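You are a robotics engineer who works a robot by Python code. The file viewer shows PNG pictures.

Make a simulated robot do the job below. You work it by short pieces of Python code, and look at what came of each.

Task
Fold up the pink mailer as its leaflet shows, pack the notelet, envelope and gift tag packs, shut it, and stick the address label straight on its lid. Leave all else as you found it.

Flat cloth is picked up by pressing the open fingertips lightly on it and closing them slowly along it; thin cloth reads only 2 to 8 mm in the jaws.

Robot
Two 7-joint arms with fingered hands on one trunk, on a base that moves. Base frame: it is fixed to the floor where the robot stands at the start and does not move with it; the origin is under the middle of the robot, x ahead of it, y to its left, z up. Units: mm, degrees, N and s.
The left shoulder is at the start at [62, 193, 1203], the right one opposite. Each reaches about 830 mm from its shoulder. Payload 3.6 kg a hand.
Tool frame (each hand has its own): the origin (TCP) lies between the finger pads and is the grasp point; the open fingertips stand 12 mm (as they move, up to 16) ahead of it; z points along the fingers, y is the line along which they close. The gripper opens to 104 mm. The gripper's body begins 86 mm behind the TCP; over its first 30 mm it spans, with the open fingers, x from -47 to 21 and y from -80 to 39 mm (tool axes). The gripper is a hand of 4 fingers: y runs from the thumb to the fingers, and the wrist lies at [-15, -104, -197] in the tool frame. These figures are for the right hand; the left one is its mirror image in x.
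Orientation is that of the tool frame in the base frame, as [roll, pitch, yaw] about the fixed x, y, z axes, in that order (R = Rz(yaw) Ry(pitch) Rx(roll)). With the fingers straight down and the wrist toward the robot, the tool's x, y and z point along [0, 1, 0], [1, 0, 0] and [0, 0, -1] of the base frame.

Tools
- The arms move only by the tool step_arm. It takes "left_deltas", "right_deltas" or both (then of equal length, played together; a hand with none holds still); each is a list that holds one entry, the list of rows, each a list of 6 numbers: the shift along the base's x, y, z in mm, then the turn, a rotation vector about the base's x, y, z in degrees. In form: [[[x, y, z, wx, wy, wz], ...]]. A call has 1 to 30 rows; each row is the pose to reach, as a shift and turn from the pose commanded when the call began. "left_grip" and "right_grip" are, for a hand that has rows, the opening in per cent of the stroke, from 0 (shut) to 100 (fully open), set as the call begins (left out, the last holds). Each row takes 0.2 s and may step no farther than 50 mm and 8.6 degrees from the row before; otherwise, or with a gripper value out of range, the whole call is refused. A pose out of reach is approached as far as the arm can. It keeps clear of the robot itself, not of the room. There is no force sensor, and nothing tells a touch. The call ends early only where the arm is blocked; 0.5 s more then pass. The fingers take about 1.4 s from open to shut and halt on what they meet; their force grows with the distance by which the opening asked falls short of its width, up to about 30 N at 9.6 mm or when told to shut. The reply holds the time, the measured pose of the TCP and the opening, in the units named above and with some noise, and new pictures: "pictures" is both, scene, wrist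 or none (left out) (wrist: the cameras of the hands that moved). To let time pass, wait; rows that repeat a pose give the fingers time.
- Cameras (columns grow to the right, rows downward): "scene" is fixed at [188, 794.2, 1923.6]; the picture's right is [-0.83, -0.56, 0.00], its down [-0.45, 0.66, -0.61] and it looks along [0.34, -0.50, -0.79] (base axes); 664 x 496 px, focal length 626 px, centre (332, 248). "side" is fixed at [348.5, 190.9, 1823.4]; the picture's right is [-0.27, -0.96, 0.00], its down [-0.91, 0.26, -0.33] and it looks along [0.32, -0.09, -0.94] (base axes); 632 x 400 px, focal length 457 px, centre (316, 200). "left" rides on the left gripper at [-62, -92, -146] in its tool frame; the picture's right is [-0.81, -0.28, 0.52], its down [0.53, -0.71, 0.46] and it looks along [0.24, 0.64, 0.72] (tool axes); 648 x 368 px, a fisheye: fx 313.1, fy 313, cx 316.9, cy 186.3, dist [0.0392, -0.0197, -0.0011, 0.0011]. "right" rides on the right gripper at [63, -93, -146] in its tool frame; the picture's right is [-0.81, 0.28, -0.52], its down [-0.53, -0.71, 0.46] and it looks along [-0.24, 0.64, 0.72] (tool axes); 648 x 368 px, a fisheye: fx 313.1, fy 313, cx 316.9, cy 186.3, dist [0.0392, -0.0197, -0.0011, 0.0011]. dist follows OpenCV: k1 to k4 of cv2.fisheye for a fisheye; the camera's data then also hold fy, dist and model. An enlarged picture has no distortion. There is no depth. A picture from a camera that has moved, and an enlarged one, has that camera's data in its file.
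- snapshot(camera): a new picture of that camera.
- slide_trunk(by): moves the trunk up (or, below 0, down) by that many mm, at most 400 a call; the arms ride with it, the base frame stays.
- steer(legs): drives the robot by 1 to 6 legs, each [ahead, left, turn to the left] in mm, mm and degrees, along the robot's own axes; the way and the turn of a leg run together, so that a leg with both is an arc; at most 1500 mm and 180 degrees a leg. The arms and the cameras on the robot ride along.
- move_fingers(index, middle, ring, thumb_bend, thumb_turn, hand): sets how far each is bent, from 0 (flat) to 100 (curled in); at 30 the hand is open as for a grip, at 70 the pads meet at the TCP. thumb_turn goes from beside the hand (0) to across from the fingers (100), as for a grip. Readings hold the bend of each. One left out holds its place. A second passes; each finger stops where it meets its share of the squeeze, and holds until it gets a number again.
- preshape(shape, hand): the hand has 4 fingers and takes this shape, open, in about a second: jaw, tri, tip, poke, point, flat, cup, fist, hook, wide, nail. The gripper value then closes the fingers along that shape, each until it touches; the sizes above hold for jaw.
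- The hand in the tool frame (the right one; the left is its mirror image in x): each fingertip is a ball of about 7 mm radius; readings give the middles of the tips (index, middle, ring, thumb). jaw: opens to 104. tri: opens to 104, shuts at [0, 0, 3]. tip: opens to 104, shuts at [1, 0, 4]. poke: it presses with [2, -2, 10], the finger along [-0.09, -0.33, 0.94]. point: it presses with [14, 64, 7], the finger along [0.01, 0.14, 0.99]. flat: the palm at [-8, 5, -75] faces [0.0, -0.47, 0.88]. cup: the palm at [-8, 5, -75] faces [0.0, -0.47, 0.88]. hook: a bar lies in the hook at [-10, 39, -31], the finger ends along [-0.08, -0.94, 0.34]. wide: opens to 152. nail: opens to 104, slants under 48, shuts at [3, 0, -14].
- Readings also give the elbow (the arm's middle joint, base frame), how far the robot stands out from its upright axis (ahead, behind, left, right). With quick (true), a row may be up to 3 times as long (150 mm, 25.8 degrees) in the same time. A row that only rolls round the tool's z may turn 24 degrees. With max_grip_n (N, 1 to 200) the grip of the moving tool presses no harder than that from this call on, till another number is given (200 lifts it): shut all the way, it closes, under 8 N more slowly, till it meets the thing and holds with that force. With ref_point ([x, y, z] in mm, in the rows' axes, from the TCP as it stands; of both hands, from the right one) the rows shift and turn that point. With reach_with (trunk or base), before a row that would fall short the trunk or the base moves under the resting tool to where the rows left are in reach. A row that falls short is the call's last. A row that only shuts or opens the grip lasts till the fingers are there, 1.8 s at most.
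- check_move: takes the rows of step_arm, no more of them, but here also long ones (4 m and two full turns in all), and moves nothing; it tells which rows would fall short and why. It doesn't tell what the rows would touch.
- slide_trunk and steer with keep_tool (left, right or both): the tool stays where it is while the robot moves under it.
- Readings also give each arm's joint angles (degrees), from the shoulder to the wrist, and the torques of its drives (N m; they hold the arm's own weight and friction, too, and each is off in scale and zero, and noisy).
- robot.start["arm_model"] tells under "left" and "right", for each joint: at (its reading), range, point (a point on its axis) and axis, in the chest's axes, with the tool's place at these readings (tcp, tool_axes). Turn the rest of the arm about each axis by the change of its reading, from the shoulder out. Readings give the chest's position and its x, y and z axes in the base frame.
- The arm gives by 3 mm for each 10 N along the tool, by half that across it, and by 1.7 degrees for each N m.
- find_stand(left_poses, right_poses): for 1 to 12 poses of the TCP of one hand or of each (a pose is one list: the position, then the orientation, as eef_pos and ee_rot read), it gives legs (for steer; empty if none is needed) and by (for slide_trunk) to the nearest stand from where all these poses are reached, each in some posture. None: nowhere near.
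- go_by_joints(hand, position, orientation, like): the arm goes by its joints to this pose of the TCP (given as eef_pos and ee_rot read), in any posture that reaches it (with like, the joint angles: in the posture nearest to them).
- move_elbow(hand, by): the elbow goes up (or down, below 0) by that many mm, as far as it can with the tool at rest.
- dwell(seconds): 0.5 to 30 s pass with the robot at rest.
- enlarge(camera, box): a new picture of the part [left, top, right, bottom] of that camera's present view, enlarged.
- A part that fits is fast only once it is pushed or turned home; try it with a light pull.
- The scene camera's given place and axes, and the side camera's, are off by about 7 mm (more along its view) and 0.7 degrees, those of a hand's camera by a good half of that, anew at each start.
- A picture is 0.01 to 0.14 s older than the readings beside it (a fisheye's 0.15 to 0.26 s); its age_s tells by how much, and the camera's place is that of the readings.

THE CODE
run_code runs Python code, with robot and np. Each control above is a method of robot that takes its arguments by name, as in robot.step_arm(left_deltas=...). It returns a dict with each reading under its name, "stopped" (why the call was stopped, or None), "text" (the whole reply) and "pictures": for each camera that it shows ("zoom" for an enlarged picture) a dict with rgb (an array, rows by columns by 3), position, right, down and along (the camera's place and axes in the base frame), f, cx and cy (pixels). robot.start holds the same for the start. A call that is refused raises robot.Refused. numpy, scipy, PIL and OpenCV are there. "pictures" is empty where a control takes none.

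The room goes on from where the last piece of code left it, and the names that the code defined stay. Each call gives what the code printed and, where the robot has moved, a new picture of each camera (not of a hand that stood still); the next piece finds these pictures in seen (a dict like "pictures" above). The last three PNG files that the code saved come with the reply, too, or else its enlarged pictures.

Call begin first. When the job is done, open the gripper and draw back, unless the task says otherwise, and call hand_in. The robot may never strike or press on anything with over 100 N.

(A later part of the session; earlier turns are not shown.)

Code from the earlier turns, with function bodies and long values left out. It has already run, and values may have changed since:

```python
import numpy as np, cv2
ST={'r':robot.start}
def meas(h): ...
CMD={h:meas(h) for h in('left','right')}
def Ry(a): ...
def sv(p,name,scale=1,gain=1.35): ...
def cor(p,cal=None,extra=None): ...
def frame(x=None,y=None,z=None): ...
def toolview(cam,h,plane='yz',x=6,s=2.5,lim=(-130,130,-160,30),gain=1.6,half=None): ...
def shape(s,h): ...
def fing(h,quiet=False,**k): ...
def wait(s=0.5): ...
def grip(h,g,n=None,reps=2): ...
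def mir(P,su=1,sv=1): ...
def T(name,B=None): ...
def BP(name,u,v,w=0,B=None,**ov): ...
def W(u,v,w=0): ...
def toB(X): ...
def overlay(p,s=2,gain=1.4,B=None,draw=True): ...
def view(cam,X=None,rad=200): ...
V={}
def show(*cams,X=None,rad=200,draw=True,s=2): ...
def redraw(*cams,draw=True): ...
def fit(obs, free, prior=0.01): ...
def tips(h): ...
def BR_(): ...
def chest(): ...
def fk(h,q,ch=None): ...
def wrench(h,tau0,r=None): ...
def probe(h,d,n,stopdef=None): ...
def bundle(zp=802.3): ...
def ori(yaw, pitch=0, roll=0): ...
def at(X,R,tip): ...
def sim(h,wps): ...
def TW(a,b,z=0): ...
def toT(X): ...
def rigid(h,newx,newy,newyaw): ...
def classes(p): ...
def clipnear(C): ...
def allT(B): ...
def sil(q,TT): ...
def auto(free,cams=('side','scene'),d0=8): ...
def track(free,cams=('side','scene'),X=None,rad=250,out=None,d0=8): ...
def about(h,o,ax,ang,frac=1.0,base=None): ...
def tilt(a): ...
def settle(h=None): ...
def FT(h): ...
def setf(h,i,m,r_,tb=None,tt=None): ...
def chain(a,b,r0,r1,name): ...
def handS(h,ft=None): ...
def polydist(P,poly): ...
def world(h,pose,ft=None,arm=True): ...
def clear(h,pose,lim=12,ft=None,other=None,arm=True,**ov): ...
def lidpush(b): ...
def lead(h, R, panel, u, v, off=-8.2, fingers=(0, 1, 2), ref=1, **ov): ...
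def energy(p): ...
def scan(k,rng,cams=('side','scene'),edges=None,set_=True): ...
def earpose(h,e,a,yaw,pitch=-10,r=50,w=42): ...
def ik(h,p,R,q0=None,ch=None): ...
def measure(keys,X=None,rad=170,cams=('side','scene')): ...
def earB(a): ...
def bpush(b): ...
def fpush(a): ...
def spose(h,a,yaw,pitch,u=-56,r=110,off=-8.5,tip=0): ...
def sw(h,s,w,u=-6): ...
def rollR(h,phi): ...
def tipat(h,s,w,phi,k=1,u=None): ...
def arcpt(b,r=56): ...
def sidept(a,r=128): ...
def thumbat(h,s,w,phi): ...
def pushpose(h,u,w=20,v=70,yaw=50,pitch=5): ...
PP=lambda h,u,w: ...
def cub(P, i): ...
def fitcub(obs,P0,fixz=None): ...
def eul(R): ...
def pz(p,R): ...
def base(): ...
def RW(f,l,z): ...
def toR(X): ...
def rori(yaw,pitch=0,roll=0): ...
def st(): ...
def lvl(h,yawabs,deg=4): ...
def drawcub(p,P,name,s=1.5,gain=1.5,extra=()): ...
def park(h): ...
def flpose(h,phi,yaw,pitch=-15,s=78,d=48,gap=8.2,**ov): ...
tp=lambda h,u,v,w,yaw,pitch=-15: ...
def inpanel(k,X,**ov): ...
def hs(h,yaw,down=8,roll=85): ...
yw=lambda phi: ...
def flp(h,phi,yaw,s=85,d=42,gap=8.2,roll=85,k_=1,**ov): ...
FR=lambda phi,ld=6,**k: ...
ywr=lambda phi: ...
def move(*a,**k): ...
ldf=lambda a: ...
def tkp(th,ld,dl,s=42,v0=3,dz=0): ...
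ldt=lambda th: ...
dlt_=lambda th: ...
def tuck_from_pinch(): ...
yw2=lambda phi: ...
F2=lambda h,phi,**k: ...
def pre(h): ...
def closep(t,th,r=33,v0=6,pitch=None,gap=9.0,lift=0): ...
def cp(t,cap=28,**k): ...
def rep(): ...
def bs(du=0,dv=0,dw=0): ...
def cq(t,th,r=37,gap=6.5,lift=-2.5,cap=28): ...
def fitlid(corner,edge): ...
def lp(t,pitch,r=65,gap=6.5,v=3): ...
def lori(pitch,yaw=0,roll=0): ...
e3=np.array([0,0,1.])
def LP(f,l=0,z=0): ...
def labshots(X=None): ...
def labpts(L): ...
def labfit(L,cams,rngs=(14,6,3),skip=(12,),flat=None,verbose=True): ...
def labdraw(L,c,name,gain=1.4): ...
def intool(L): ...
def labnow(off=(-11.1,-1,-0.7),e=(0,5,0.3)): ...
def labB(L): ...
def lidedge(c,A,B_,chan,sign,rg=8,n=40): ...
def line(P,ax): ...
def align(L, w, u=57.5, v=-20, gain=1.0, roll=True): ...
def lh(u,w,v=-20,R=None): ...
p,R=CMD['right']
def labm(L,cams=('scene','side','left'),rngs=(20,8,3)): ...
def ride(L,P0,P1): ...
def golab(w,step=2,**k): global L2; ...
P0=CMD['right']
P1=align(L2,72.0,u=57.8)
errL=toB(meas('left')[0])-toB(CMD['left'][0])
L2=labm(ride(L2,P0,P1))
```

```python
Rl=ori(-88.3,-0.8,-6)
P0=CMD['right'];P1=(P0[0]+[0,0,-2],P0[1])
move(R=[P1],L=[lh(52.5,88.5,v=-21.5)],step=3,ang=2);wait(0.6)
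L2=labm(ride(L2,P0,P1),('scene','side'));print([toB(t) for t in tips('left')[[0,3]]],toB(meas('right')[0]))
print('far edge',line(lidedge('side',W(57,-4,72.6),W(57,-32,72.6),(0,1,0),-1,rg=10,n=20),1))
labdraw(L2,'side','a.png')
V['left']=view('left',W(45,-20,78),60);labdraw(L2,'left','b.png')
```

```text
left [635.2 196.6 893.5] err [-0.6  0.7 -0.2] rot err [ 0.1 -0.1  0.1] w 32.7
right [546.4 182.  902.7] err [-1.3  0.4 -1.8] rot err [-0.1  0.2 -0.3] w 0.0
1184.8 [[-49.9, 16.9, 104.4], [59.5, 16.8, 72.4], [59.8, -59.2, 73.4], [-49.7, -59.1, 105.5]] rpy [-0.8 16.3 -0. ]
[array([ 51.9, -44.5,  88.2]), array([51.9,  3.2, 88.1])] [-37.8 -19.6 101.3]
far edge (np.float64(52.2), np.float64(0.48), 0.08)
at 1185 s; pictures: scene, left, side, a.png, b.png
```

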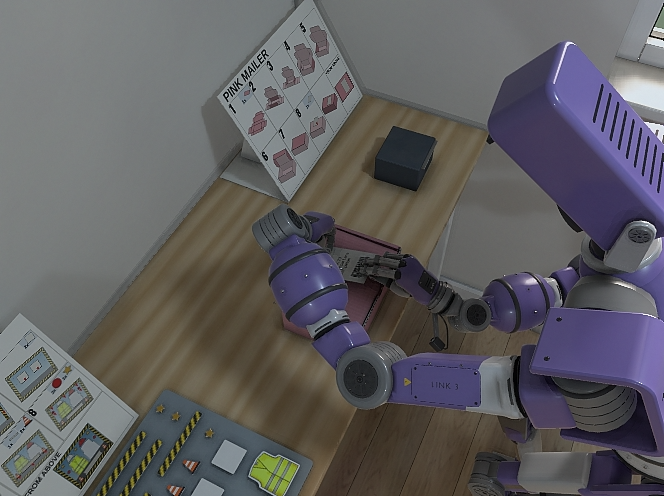

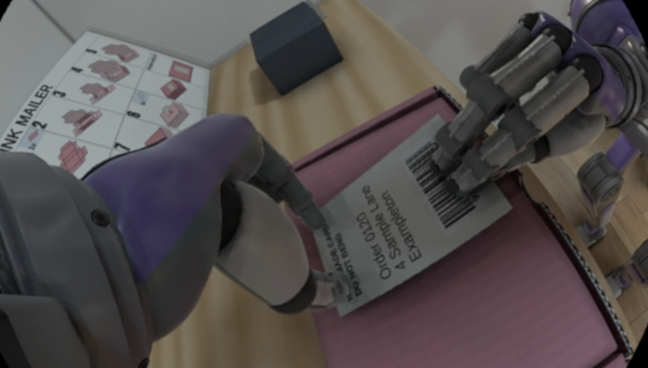

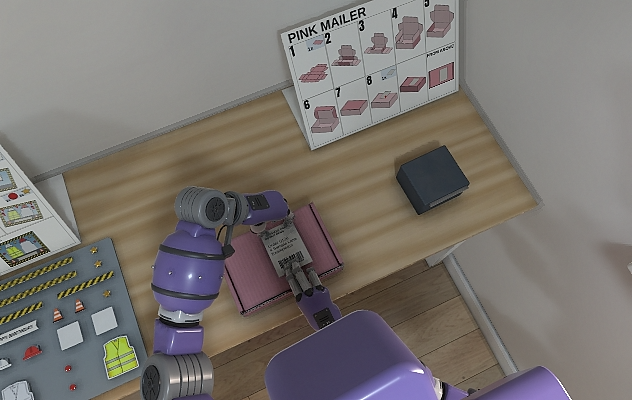

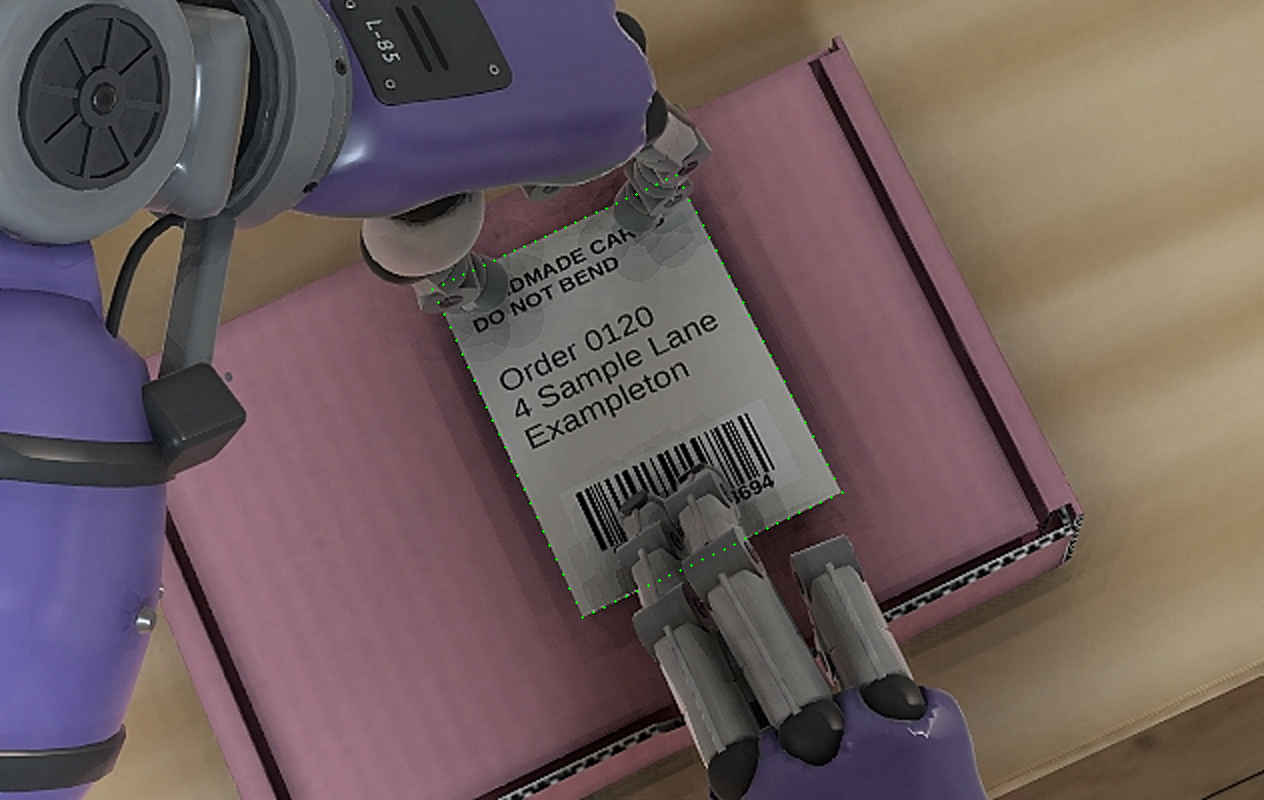

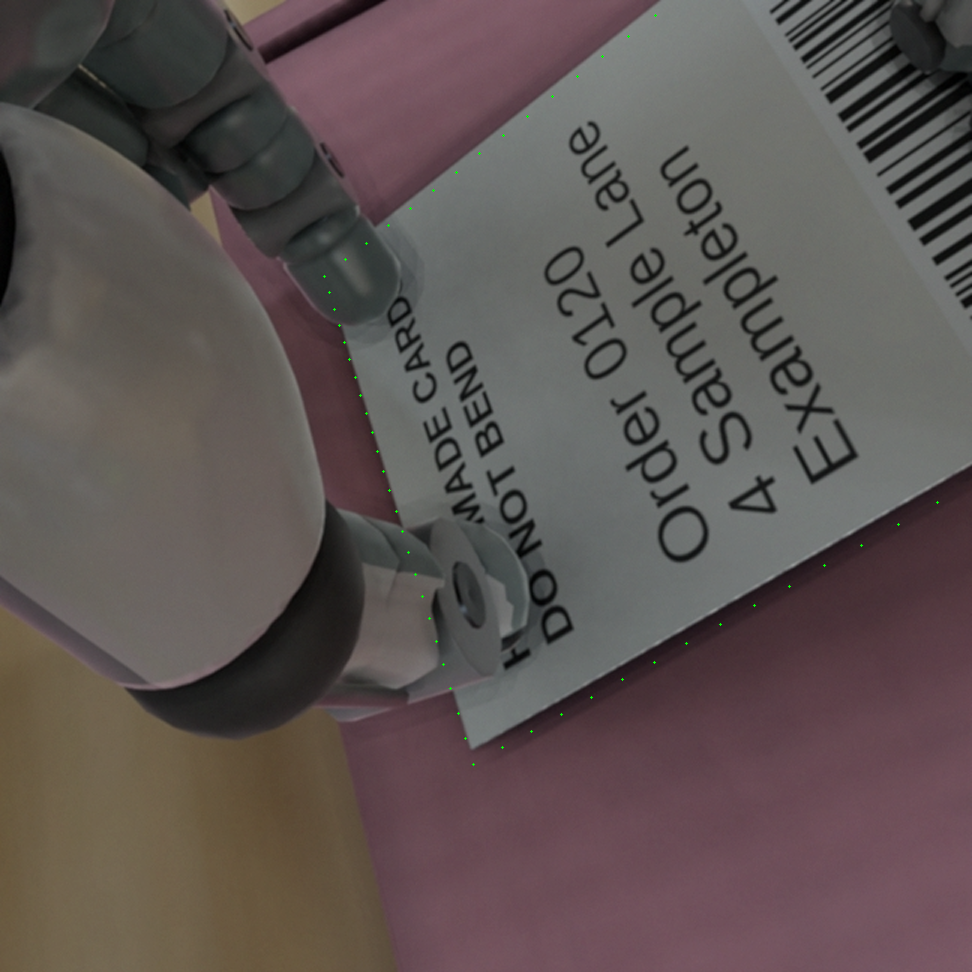

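```python
tau0=np.array(wait(0.5)['left_joint torques'])
for w in (85.5,83.5,82.3,81.2):
    move(L=[lh(52.5,w,v=-21.5)],step=1.5,quiet=True);wait(0.5)
    print(w,[toB(t).round(1).tolist() for t in tips('left')[[0,3]]],'F',wrench('left',tau0))
L2=labm(L2,('scene','side'))
labdraw(L2,'side','a.png')
V['left']=view('left',W(45,-20,78),60);labdraw(L2,'left','b.png');print(FT('right'))
```

```text
85.5 [[51.3, -44.0, 86.5], [51.3, 3.7, 86.4]] F [ 0.5 -0.7 -0.1]
83.5 [[51.5, -44.2, 85.9], [51.5, 3.6, 85.8]] F [ 0.5 -0.4  2.3]
82.3 [[50.6, -45.1, 85.0], [50.6, 2.6, 84.9]] F [0.3 0.1 3.8]
81.2 [[50.8, -45.4, 85.0], [49.8, 3.6, 85.6]] F [0.4 0.1 4.3]
1189.8 [[-49.7, 17.2, 104.8], [59.6, 16.8, 72.2], [59.3, -59.2, 72.4], [-49.9, -58.8, 105.0]] rpy [-0.1 16.6 -0.2]
[[  9.2   6.2   3.4]
 [ -7.6   3.9   3.9]
 [-24.5  -4.2 -65.8]
 [ -0.5  -5.3   2.6]]
at 1190 s; pictures: scene, left, side, a.png, b.png
```

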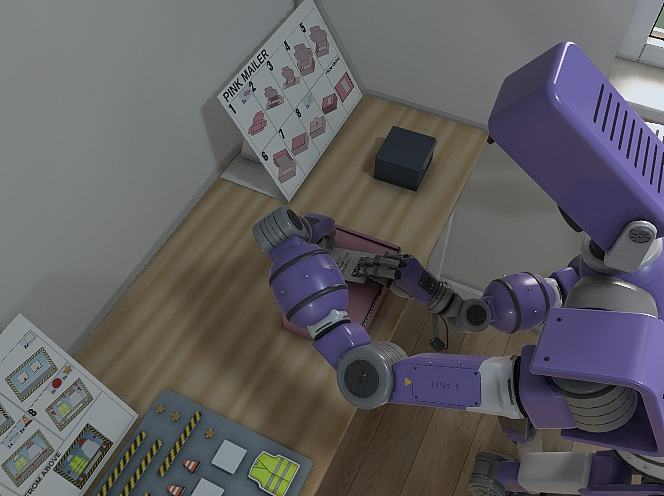

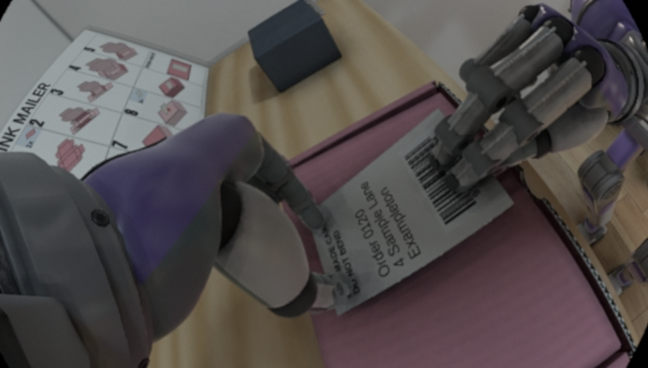

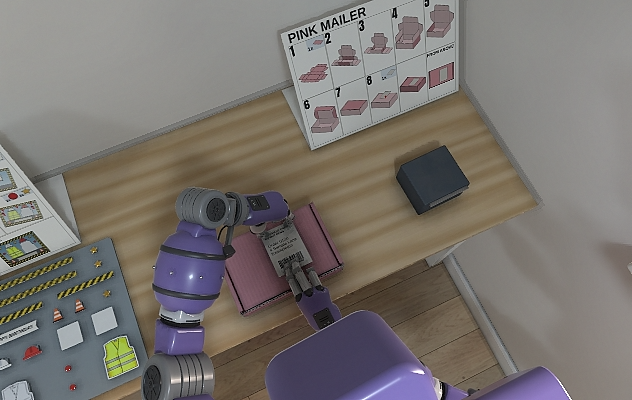

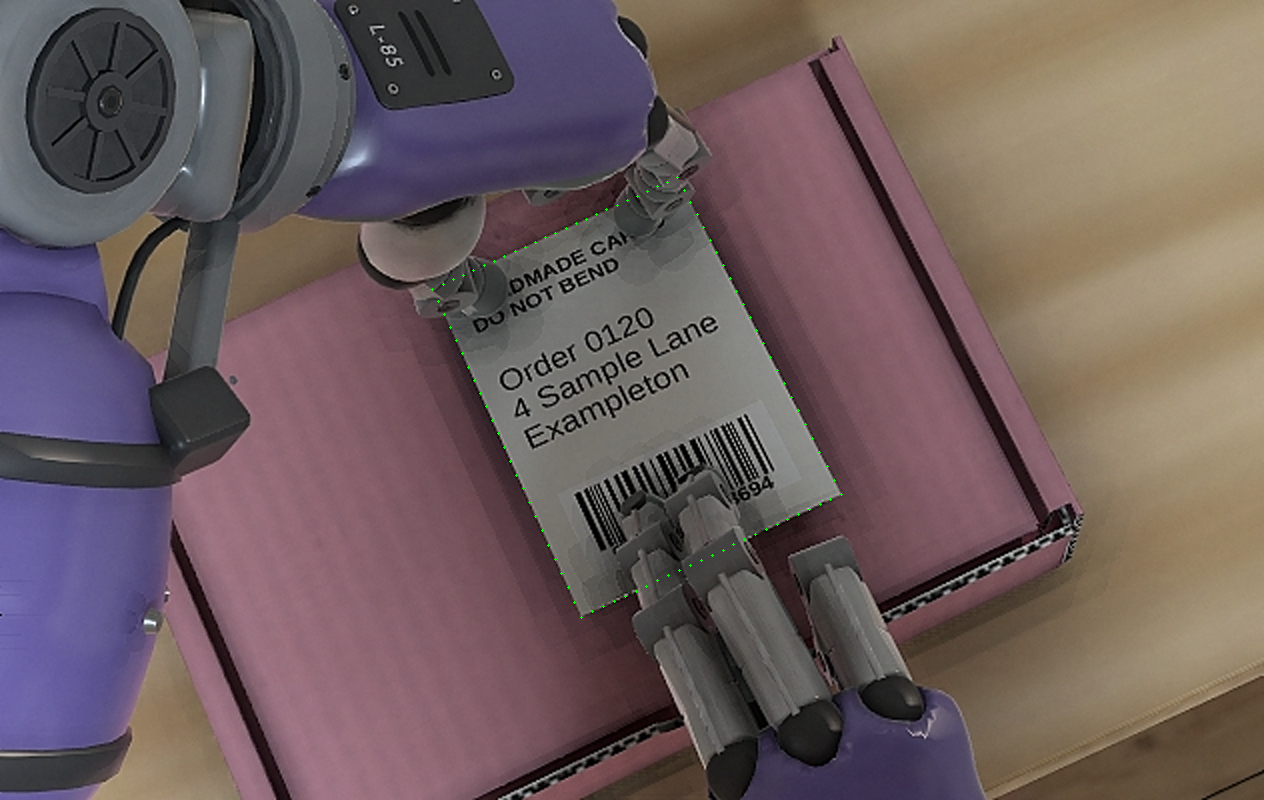

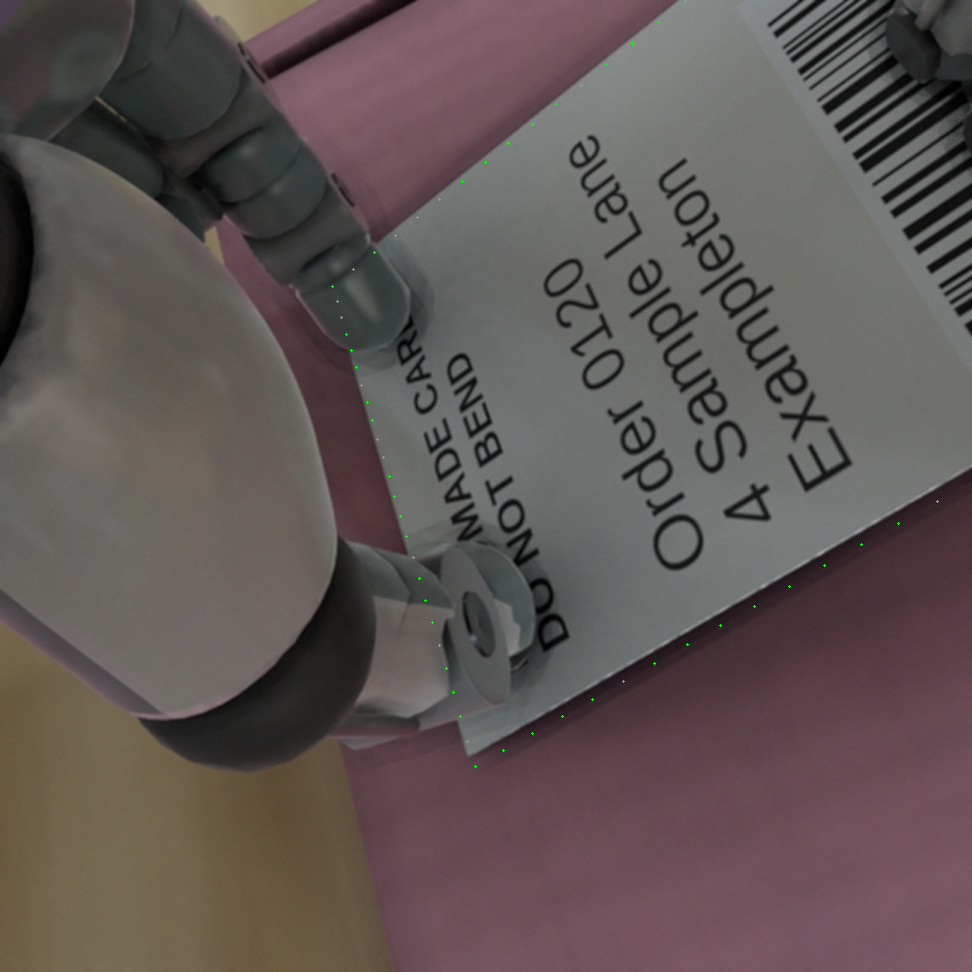

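```python
fing('right',index=58,middle=58,thumb_bend=70);settle('right')
L2=labm(L2,('scene','side'));print([toB(t).round(1).tolist() for t in tips('right')])
labdraw(L2,'side','a.png')
V['left']=view('left',W(-30,-20,90),70);labdraw(L2,'left','b.png')
V['r2']=view('right',W(-50,-20,80),60);sv(V['r2'],'c.png',1.5,1.7)
```

```text
{'index': 58, 'middle': 58, 'thumb_bend': 70} [60.0, 58.0, 100.0, 71.0, 100.0] [[9.4, 20.0, 3.2], [-5.1, 20.6, 4.6], [-24.5, -4.2, -65.8], [0.4, -6.4, 3.3]] 
right [58.0, 58.0, 100.0, 76.0, 100.0] [[11.0, 22.9, 3.2], [-5.1, 20.6, 4.6], [-24.5, -4.2, -65.8], [-0.4, 2.3, -1.0]]
1193.3 [[-48.2, 16.3, 114.2], [57.8, 17.6, 72.3], [58.9, -58.4, 72.5], [-47.1, -59.7, 114.4]] rpy [-0.1 21.6  0.7]
[[-29.4, -6.1, 121.7], [-28.7, -22.3, 120.8], [-103.0, -41.7, 113.4], [-38.0, -19.3, 103.7]]
at 1193 s; pictures: scene, right, side, a.png, b.png, c.png
```

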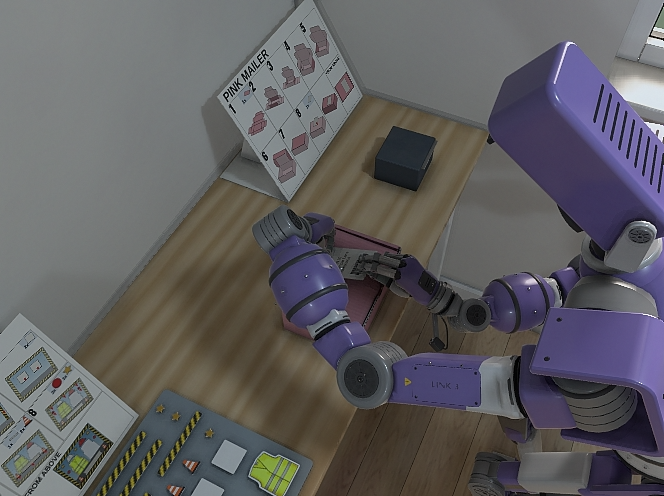

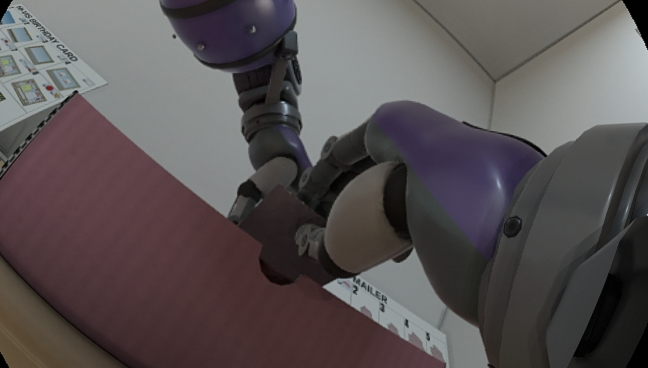

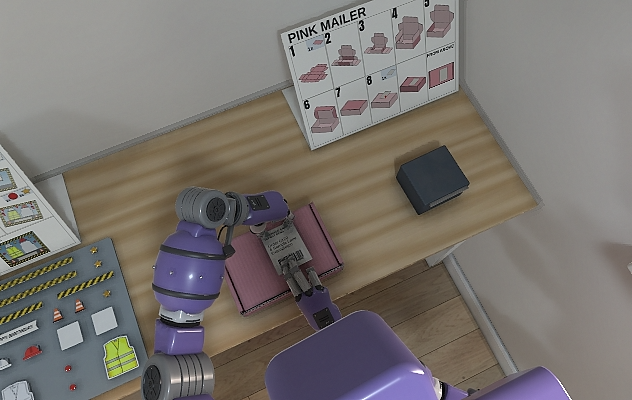

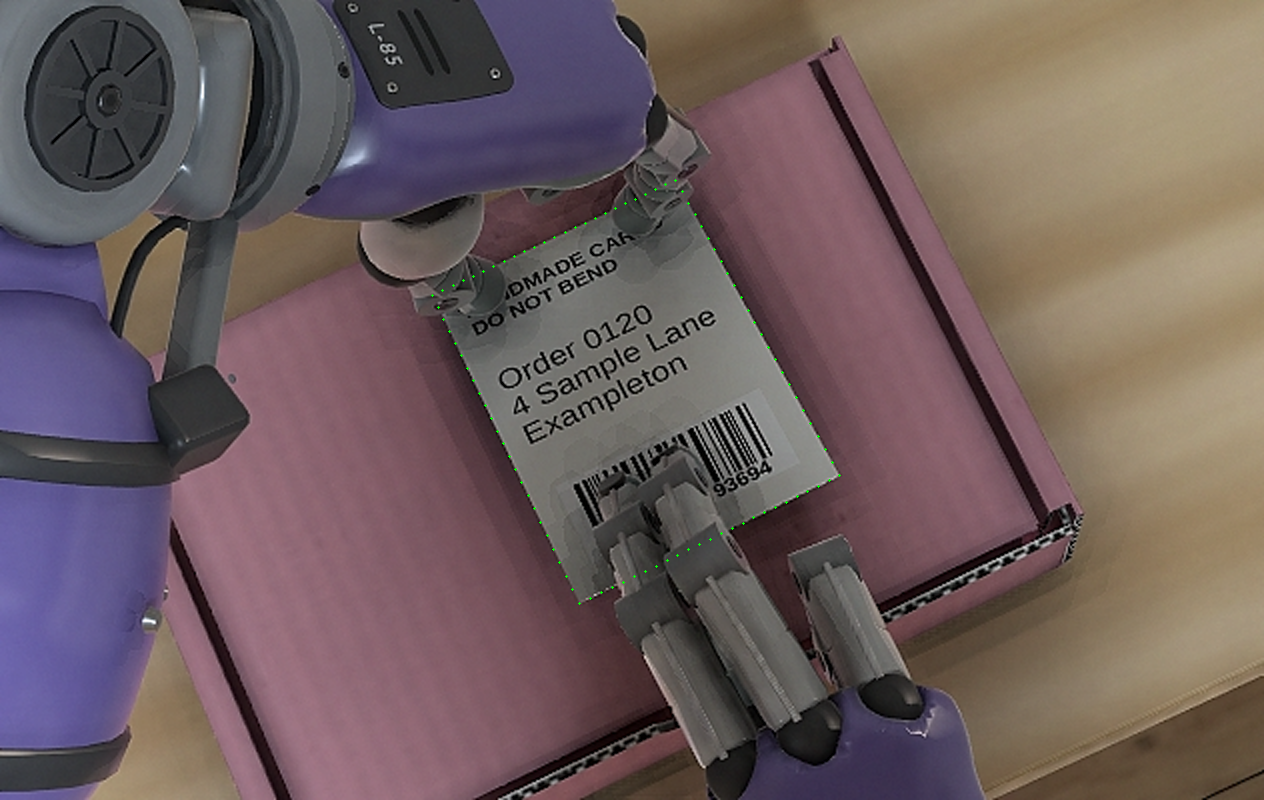

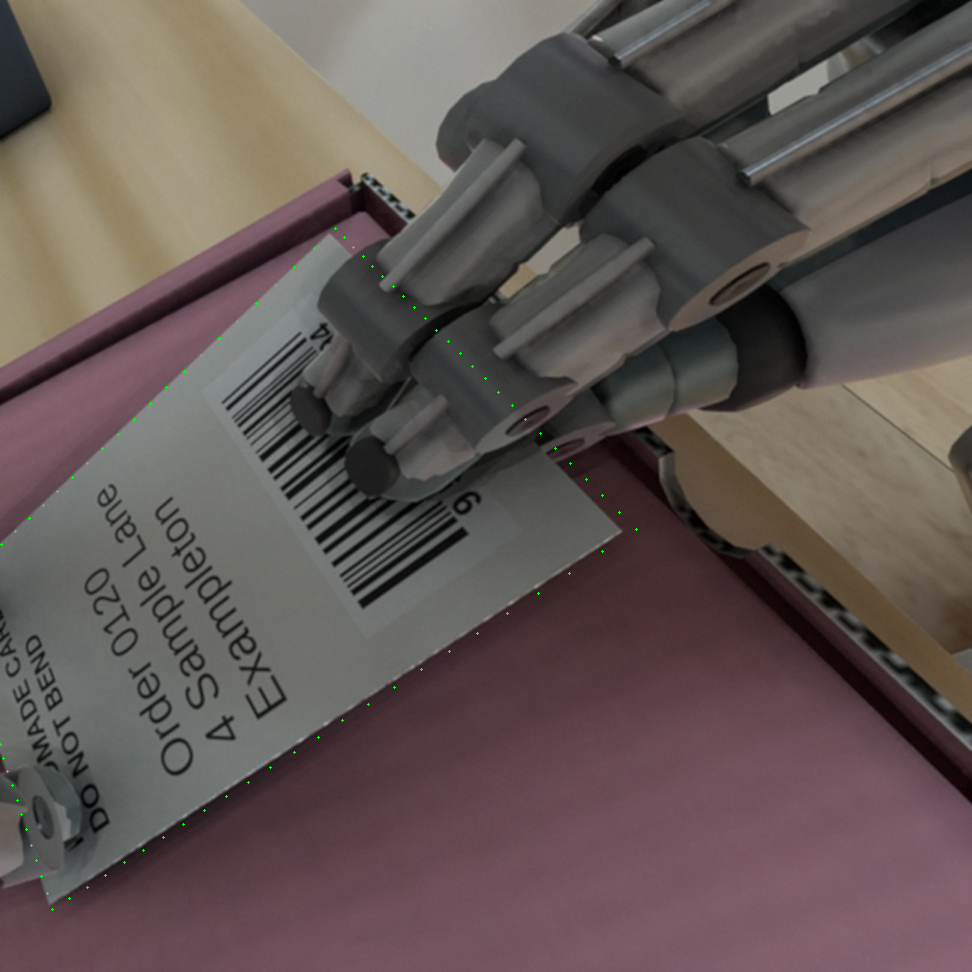

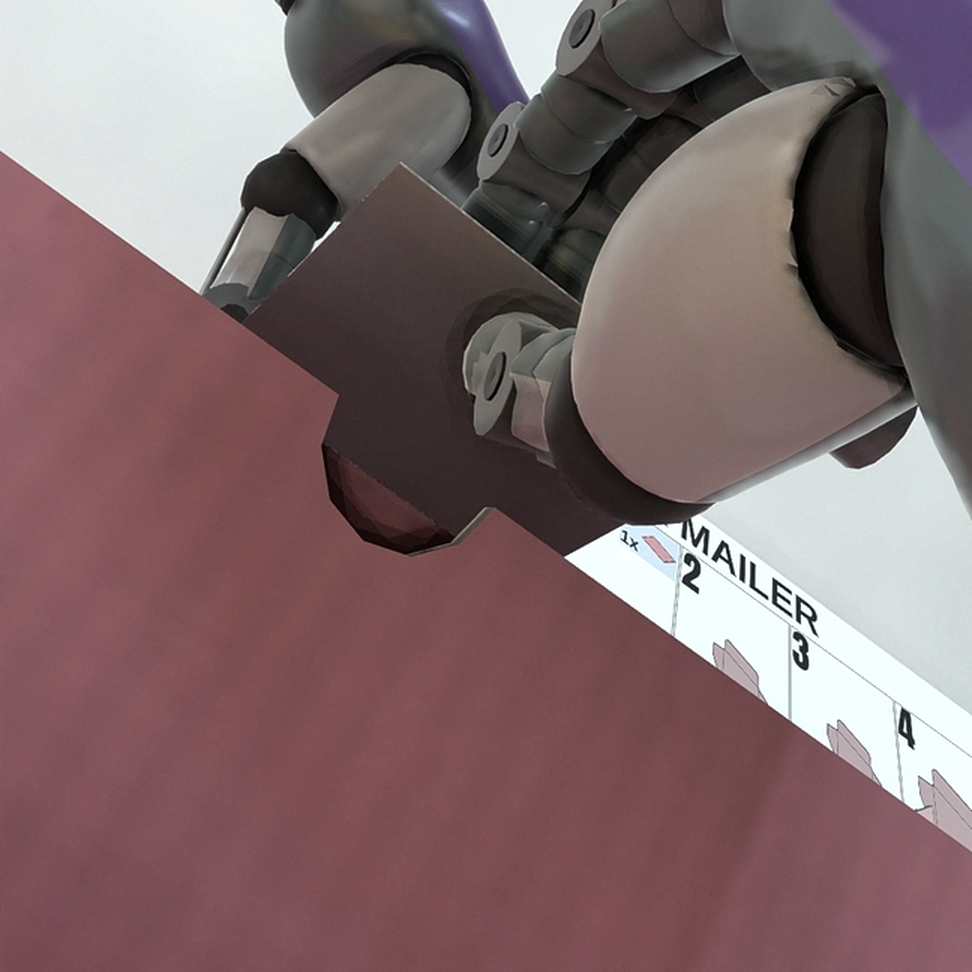

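```python
fing('right',index=50,middle=50,thumb_bend=67);settle('right')
L2=labm((L2[0]+[0,0,-8],L2[1]*Ry(-4)),('scene','side'));print([toB(t).round(1).tolist() for t in tips('right')],[toB(t).round(1).tolist() for t in tips('left')[[0,3]]],wrench('left',tau0))
labdraw(L2,'side','a.png')
V['left']=view('left',W(-30,-20,90),70);labdraw(L2,'left','b.png')
V['scene']=view('scene',W(-55,-20,90),60);labdraw(L2,'scene','c.png',1.9)
```

```text
{'index': 50, 'middle': 50, 'thumb_bend': 67} [50.0, 50.0, 100.0, 64.0, 100.0] [[5.5, 32.8, 3.9], [-11.3, 33.3, 3.6], [-24.5, -4.2, -65.8], [-1.7, -17.1, 2.8]] 
right [50.0, 50.0, 100.0, 76.0, 100.0] [[5.5, 32.8, 3.9], [-11.3, 33.3, 3.6], [-24.5, -4.2, -65.8], [1.2, 1.7, -0.7]]
1196.7 [[-49.1, 14.4, 112.7], [57.4, 17.5, 72.2], [59.7, -58.5, 72.5], [-46.9, -61.5, 112.9]] rpy [-0.2 20.8  1.6]
[[-27.9, -11.1, 132.5], [-28.2, -27.7, 134.8], [-104.1, -42.3, 114.2], [-39.0, -18.3, 103.7]] [[51.4, -45.7, 84.8], [50.6, 3.5, 85.2]] [ 1.  -0.5  5. ]
at 1197 s; pictures: scene, right, side, a.png, b.png, c.png
```

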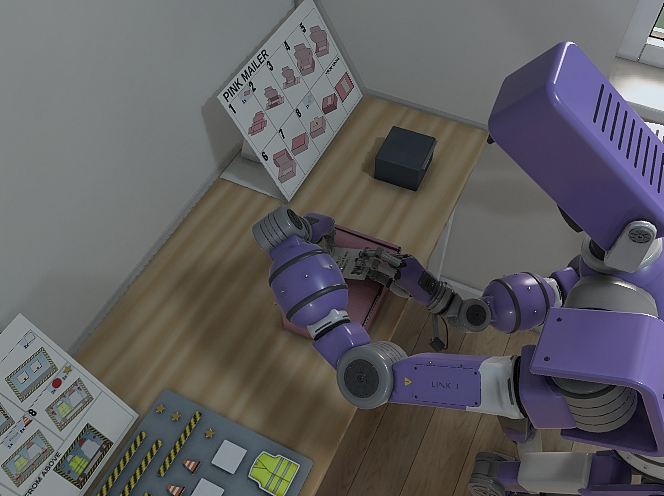

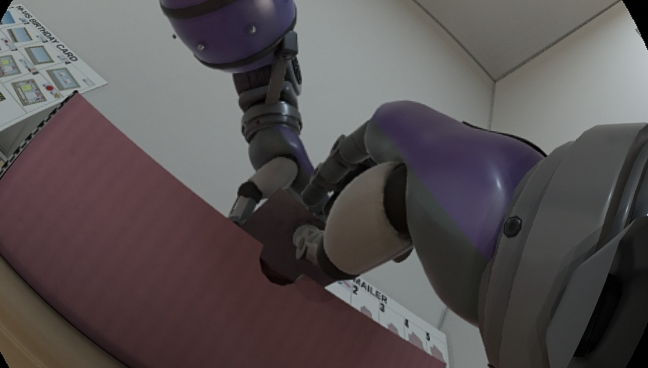

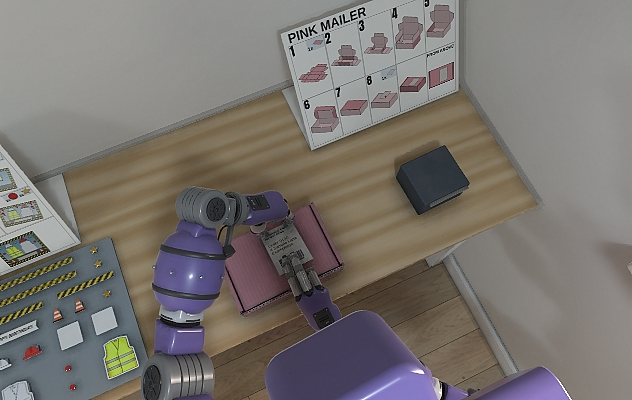

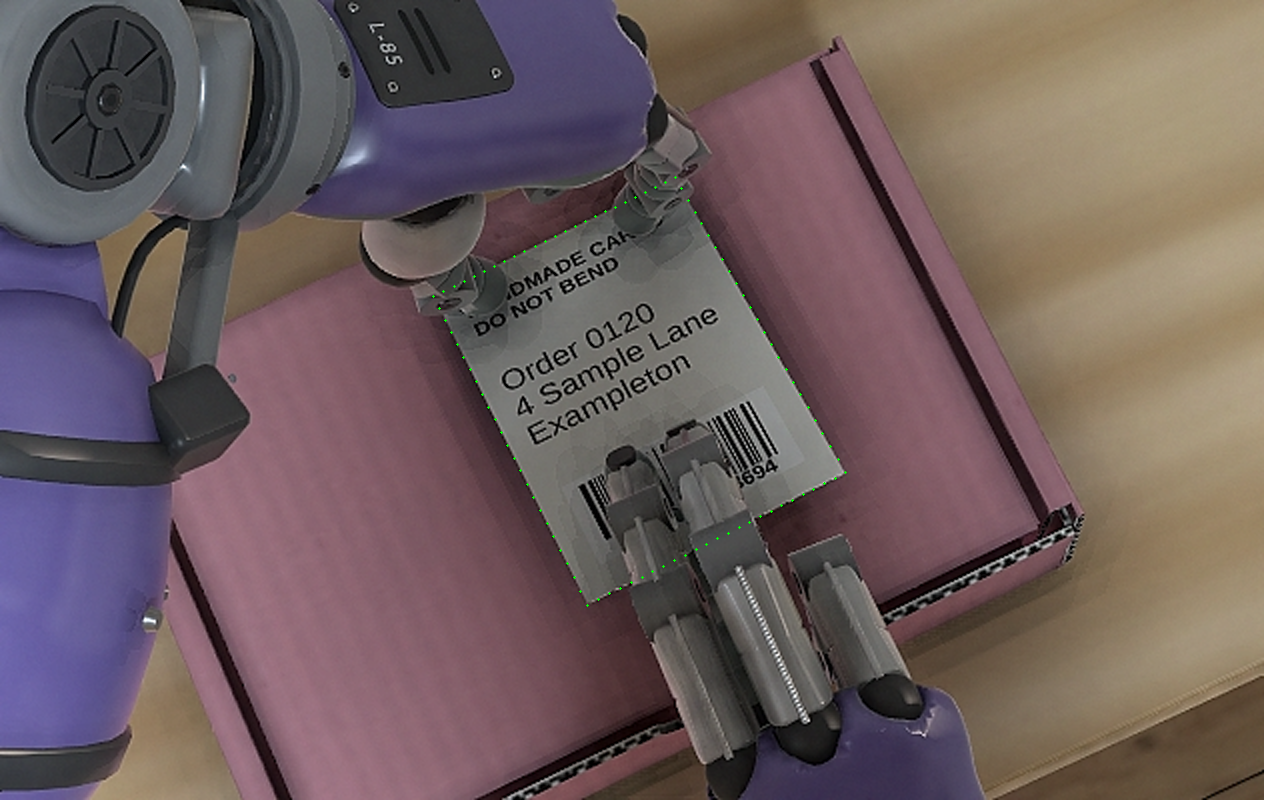

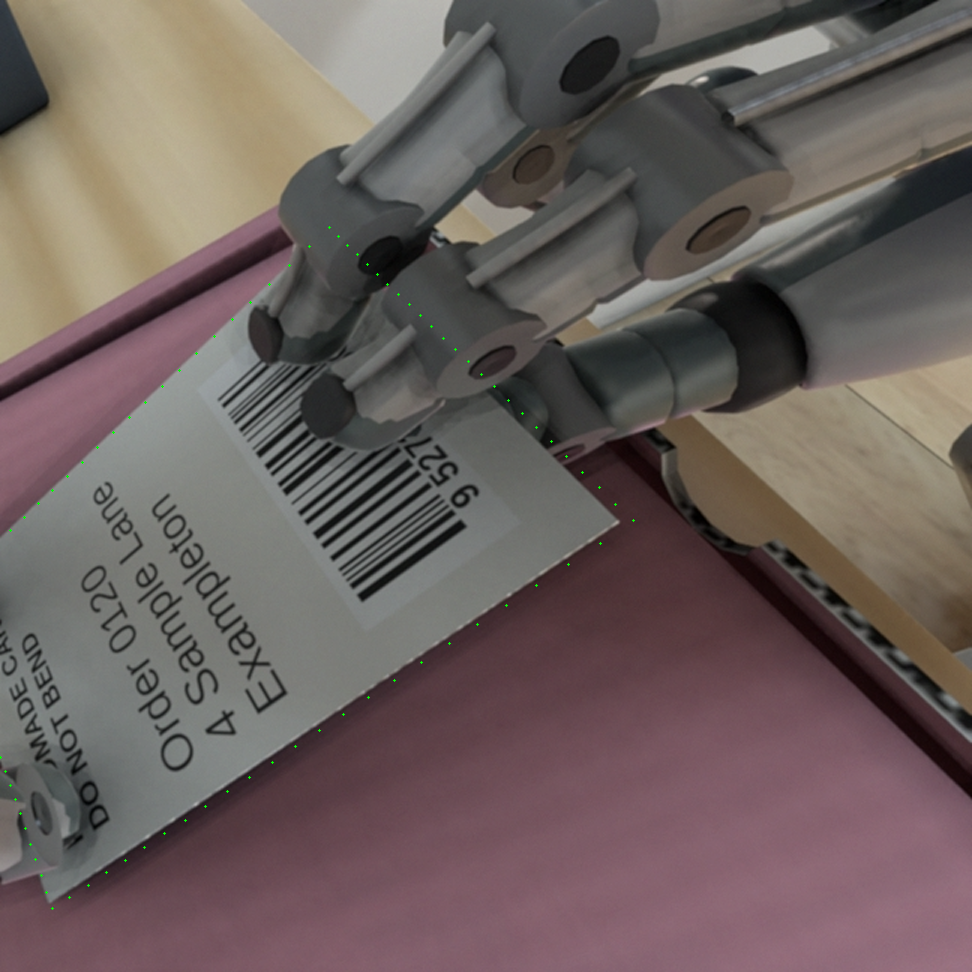

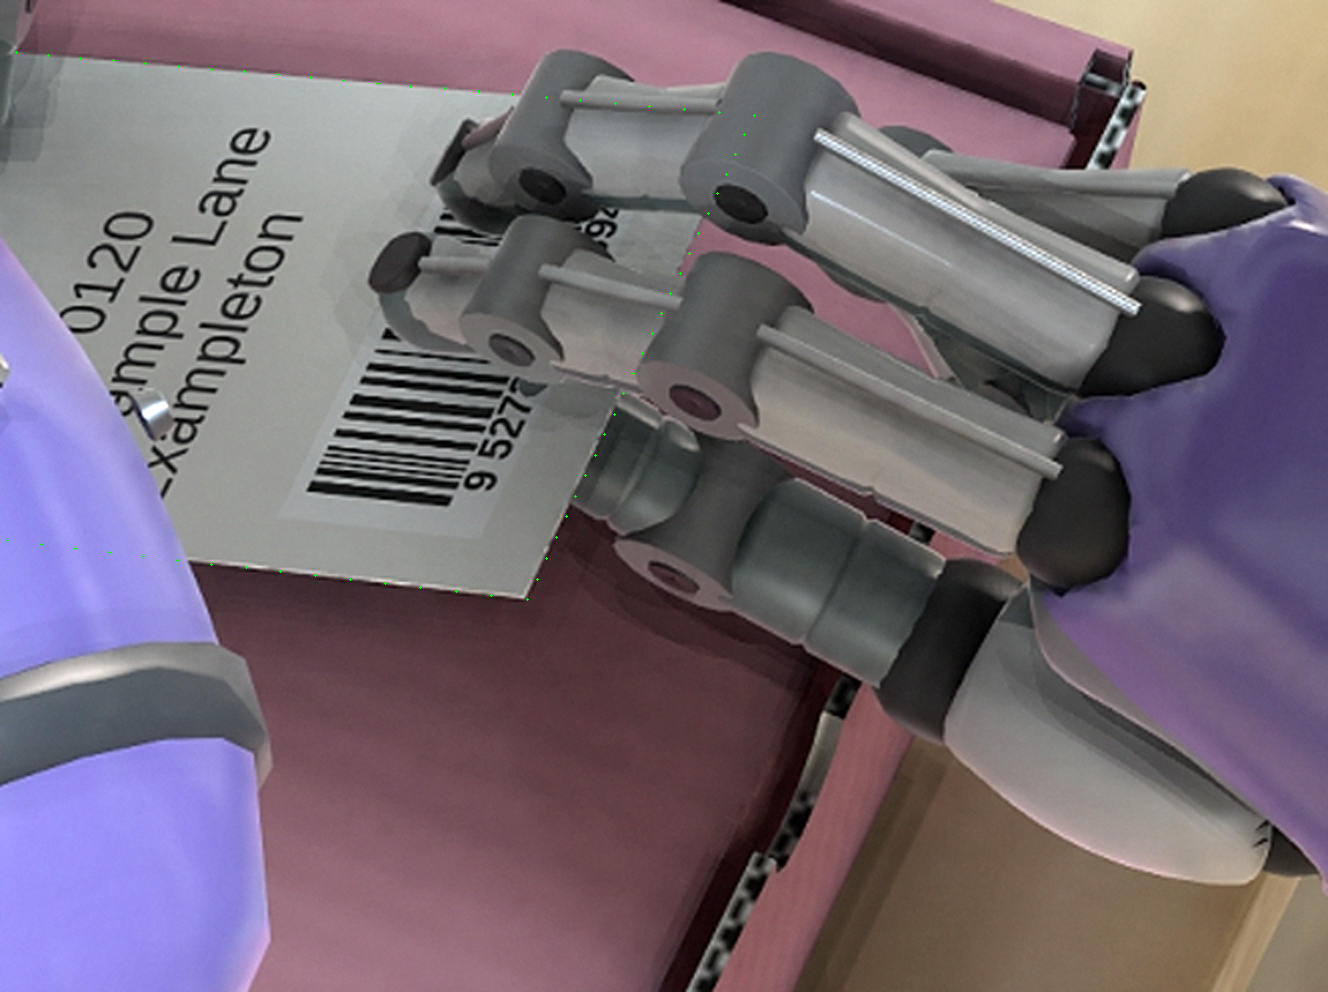

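```python
eu,ev=BR_().apply([1,0,0]),BR_().apply([0,1,0])
Rl=ori(-89.8,-0.8,-6)
P0=CMD['right'];move(R=[(P0[0]+3*ev-2*e3,P0[1])],L=[lh(52.5,81.2,v=-21.5)],step=0.8,ang=0.4);wait(0.8)
L2=labm(L2,('scene','side'));print([toB(t).round(1).tolist() for t in tips('right')],[toB(t).round(1).tolist() for t in tips('left')[[0,3]]],wrench('left',tau0))
labdraw(L2,'side','a.png')
V['scene']=view('scene',W(-55,-20,90),60);labdraw(L2,'scene','c.png',1.9)
```

```text
left [634.8 195.4 889.7] err [-1.  -0.5  3.3] rot err [ 0.2 -0.3  0.2] w 34.6
right [544.4 183.6 900.2] err [-2.8 -0.9 -2.3] rot err [ 0.1  0.1 -0.3] w 18.2
1198.6 [[-49.7, 16.3, 111.0], [57.5, 17.4, 72.2], [58.4, -58.5, 72.5], [-48.8, -59.7, 111.3]] rpy [-0.2 19.9  0.6]
[[-28.7, -9.2, 129.2], [-29.2, -25.9, 131.5], [-105.1, -40.1, 110.9], [-39.9, -16.4, 100.4]] [[50.9, -45.7, 84.9], [50.6, 3.2, 86.0]] [ 0.3 -0.6  5.7]
at 1199 s; pictures: scene, side, a.png, c.png
```

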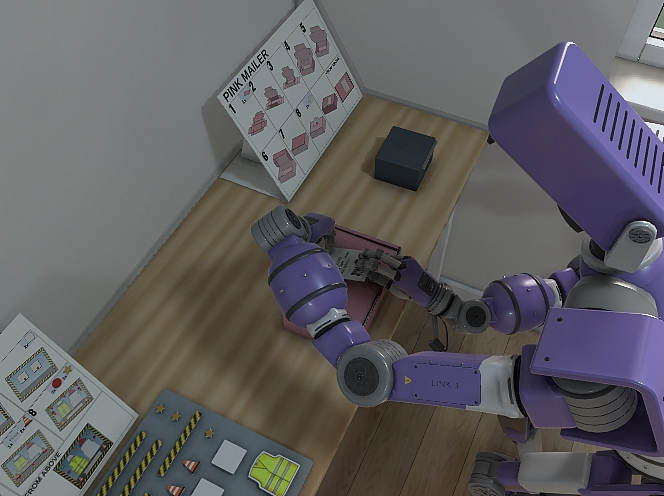

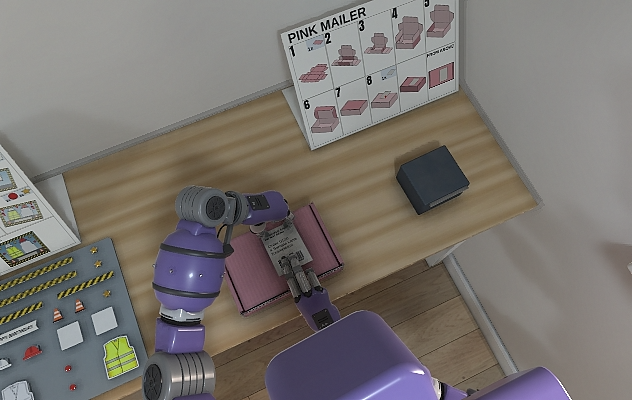

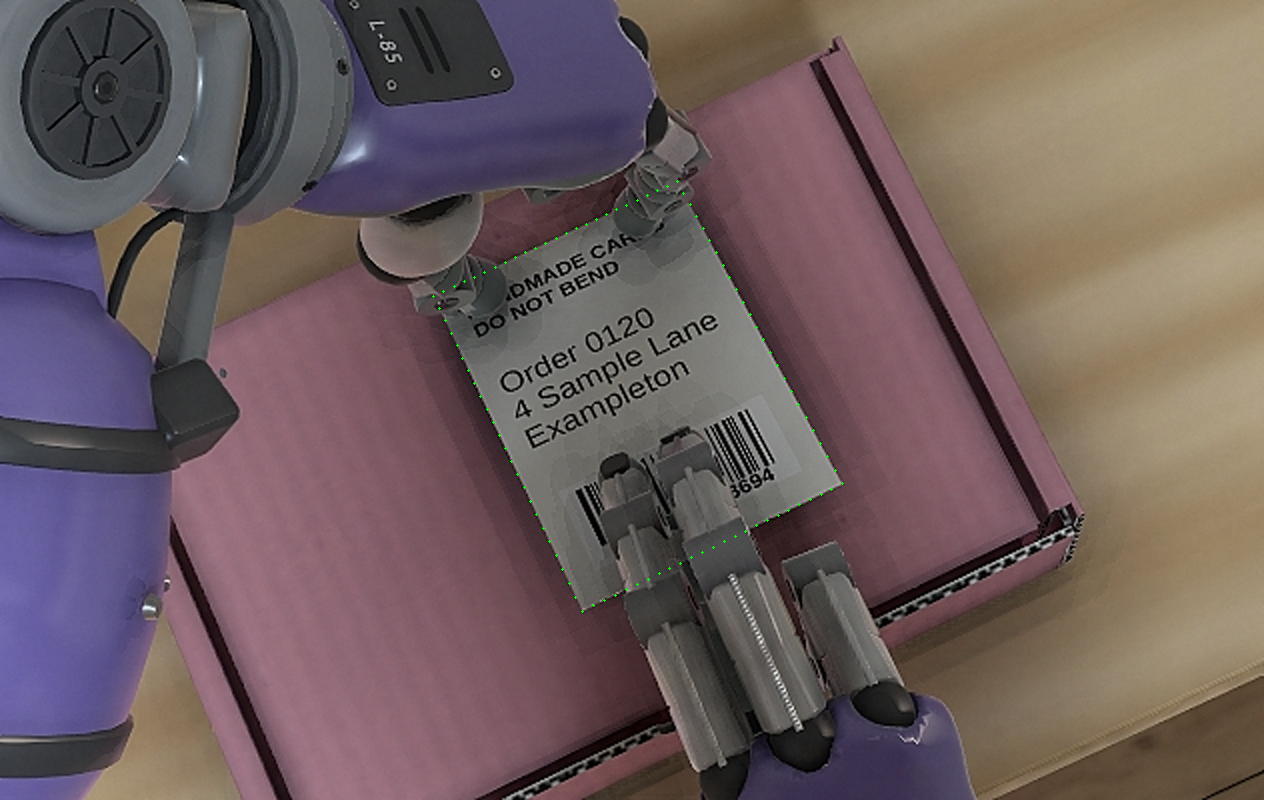

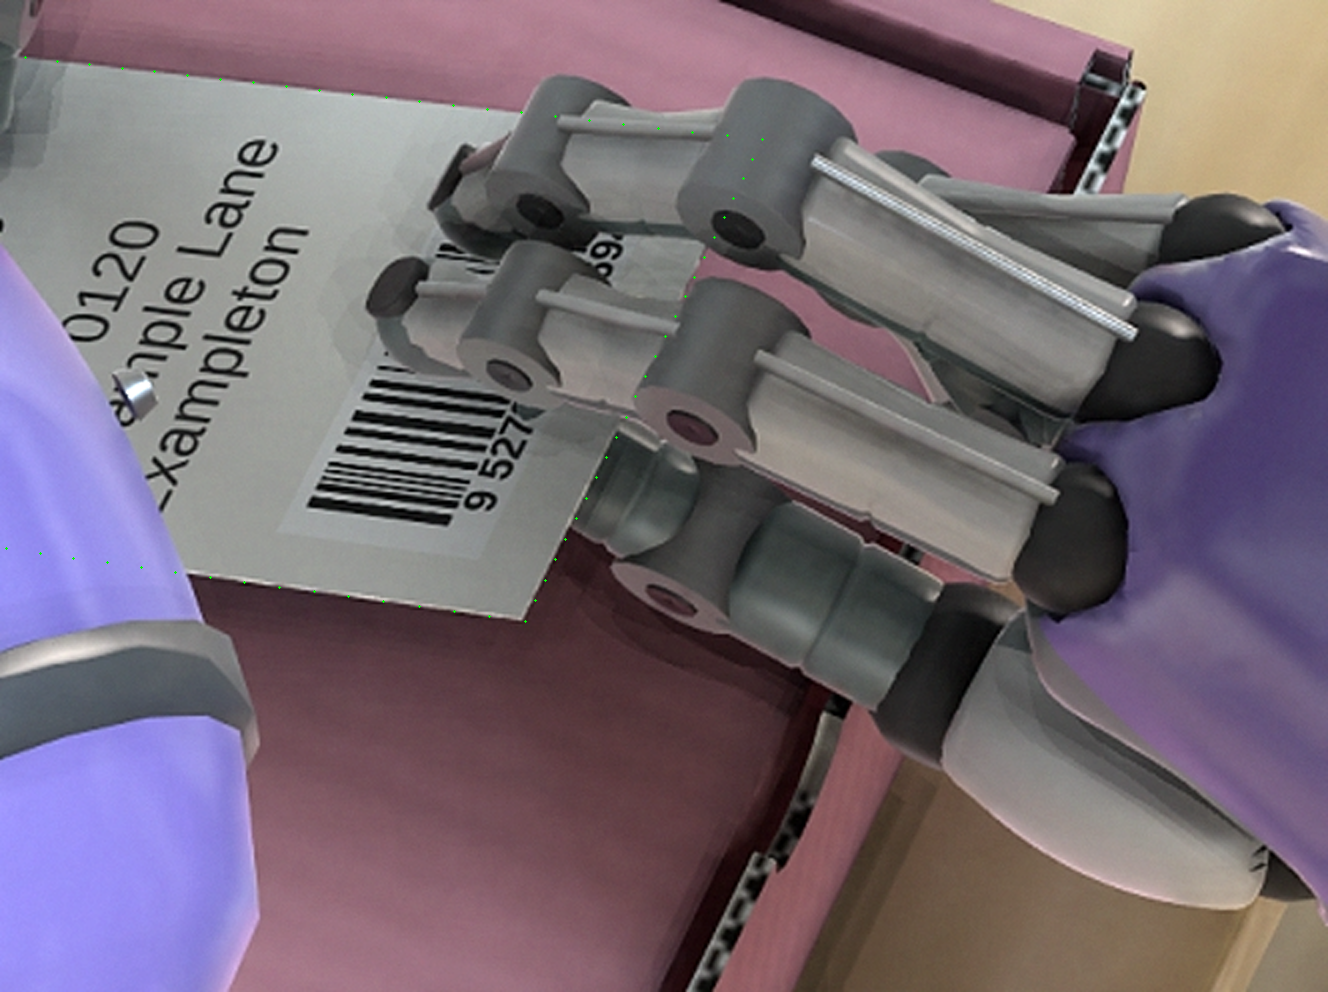

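```python
P0=CMD['right'];move(R=[(P0[0]+1.0*ev-7*eu-1.5*e3,P0[1])],step=1.0);wait(0.6)
L2=labm(L2,('scene','side'));print(toB(meas('right')[0]),[toB(t).round(1).tolist() for t in tips('right')[3:]],[toB(t).round(1).tolist() for t in tips('left')[[0,3]]],wrench('left',tau0))
labdraw(L2,'side','a.png')
V['scene']=view('scene',W(-55,-20,90),60);labdraw(L2,'scene','c.png',1.9)
V['r2']=view('right',W(-50,-20,80),60);sv(V['r2'],'b.png',1.5,1.7)
```

```text
right [538.1 183.7 898.8] err [-2.  -0.6 -2.2] rot err [-0.1  0.2 -0.3] w 17.3
1201.2 [[-51.6, 16.0, 108.6], [56.4, 17.3, 72.2], [57.4, -58.7, 72.4], [-50.6, -60.0, 108.8]] rpy [-0.2 18.6  0.7]
[-45.8 -16.5  97.3] [[-48.1, -15.2, 99.1]] [[51.7, -42.4, 84.8], [51.7, -1.0, 84.2]] [ 1.6 -0.9  3.1]
at 1201 s; pictures: scene, right, side, a.png, c.png, b.png
```

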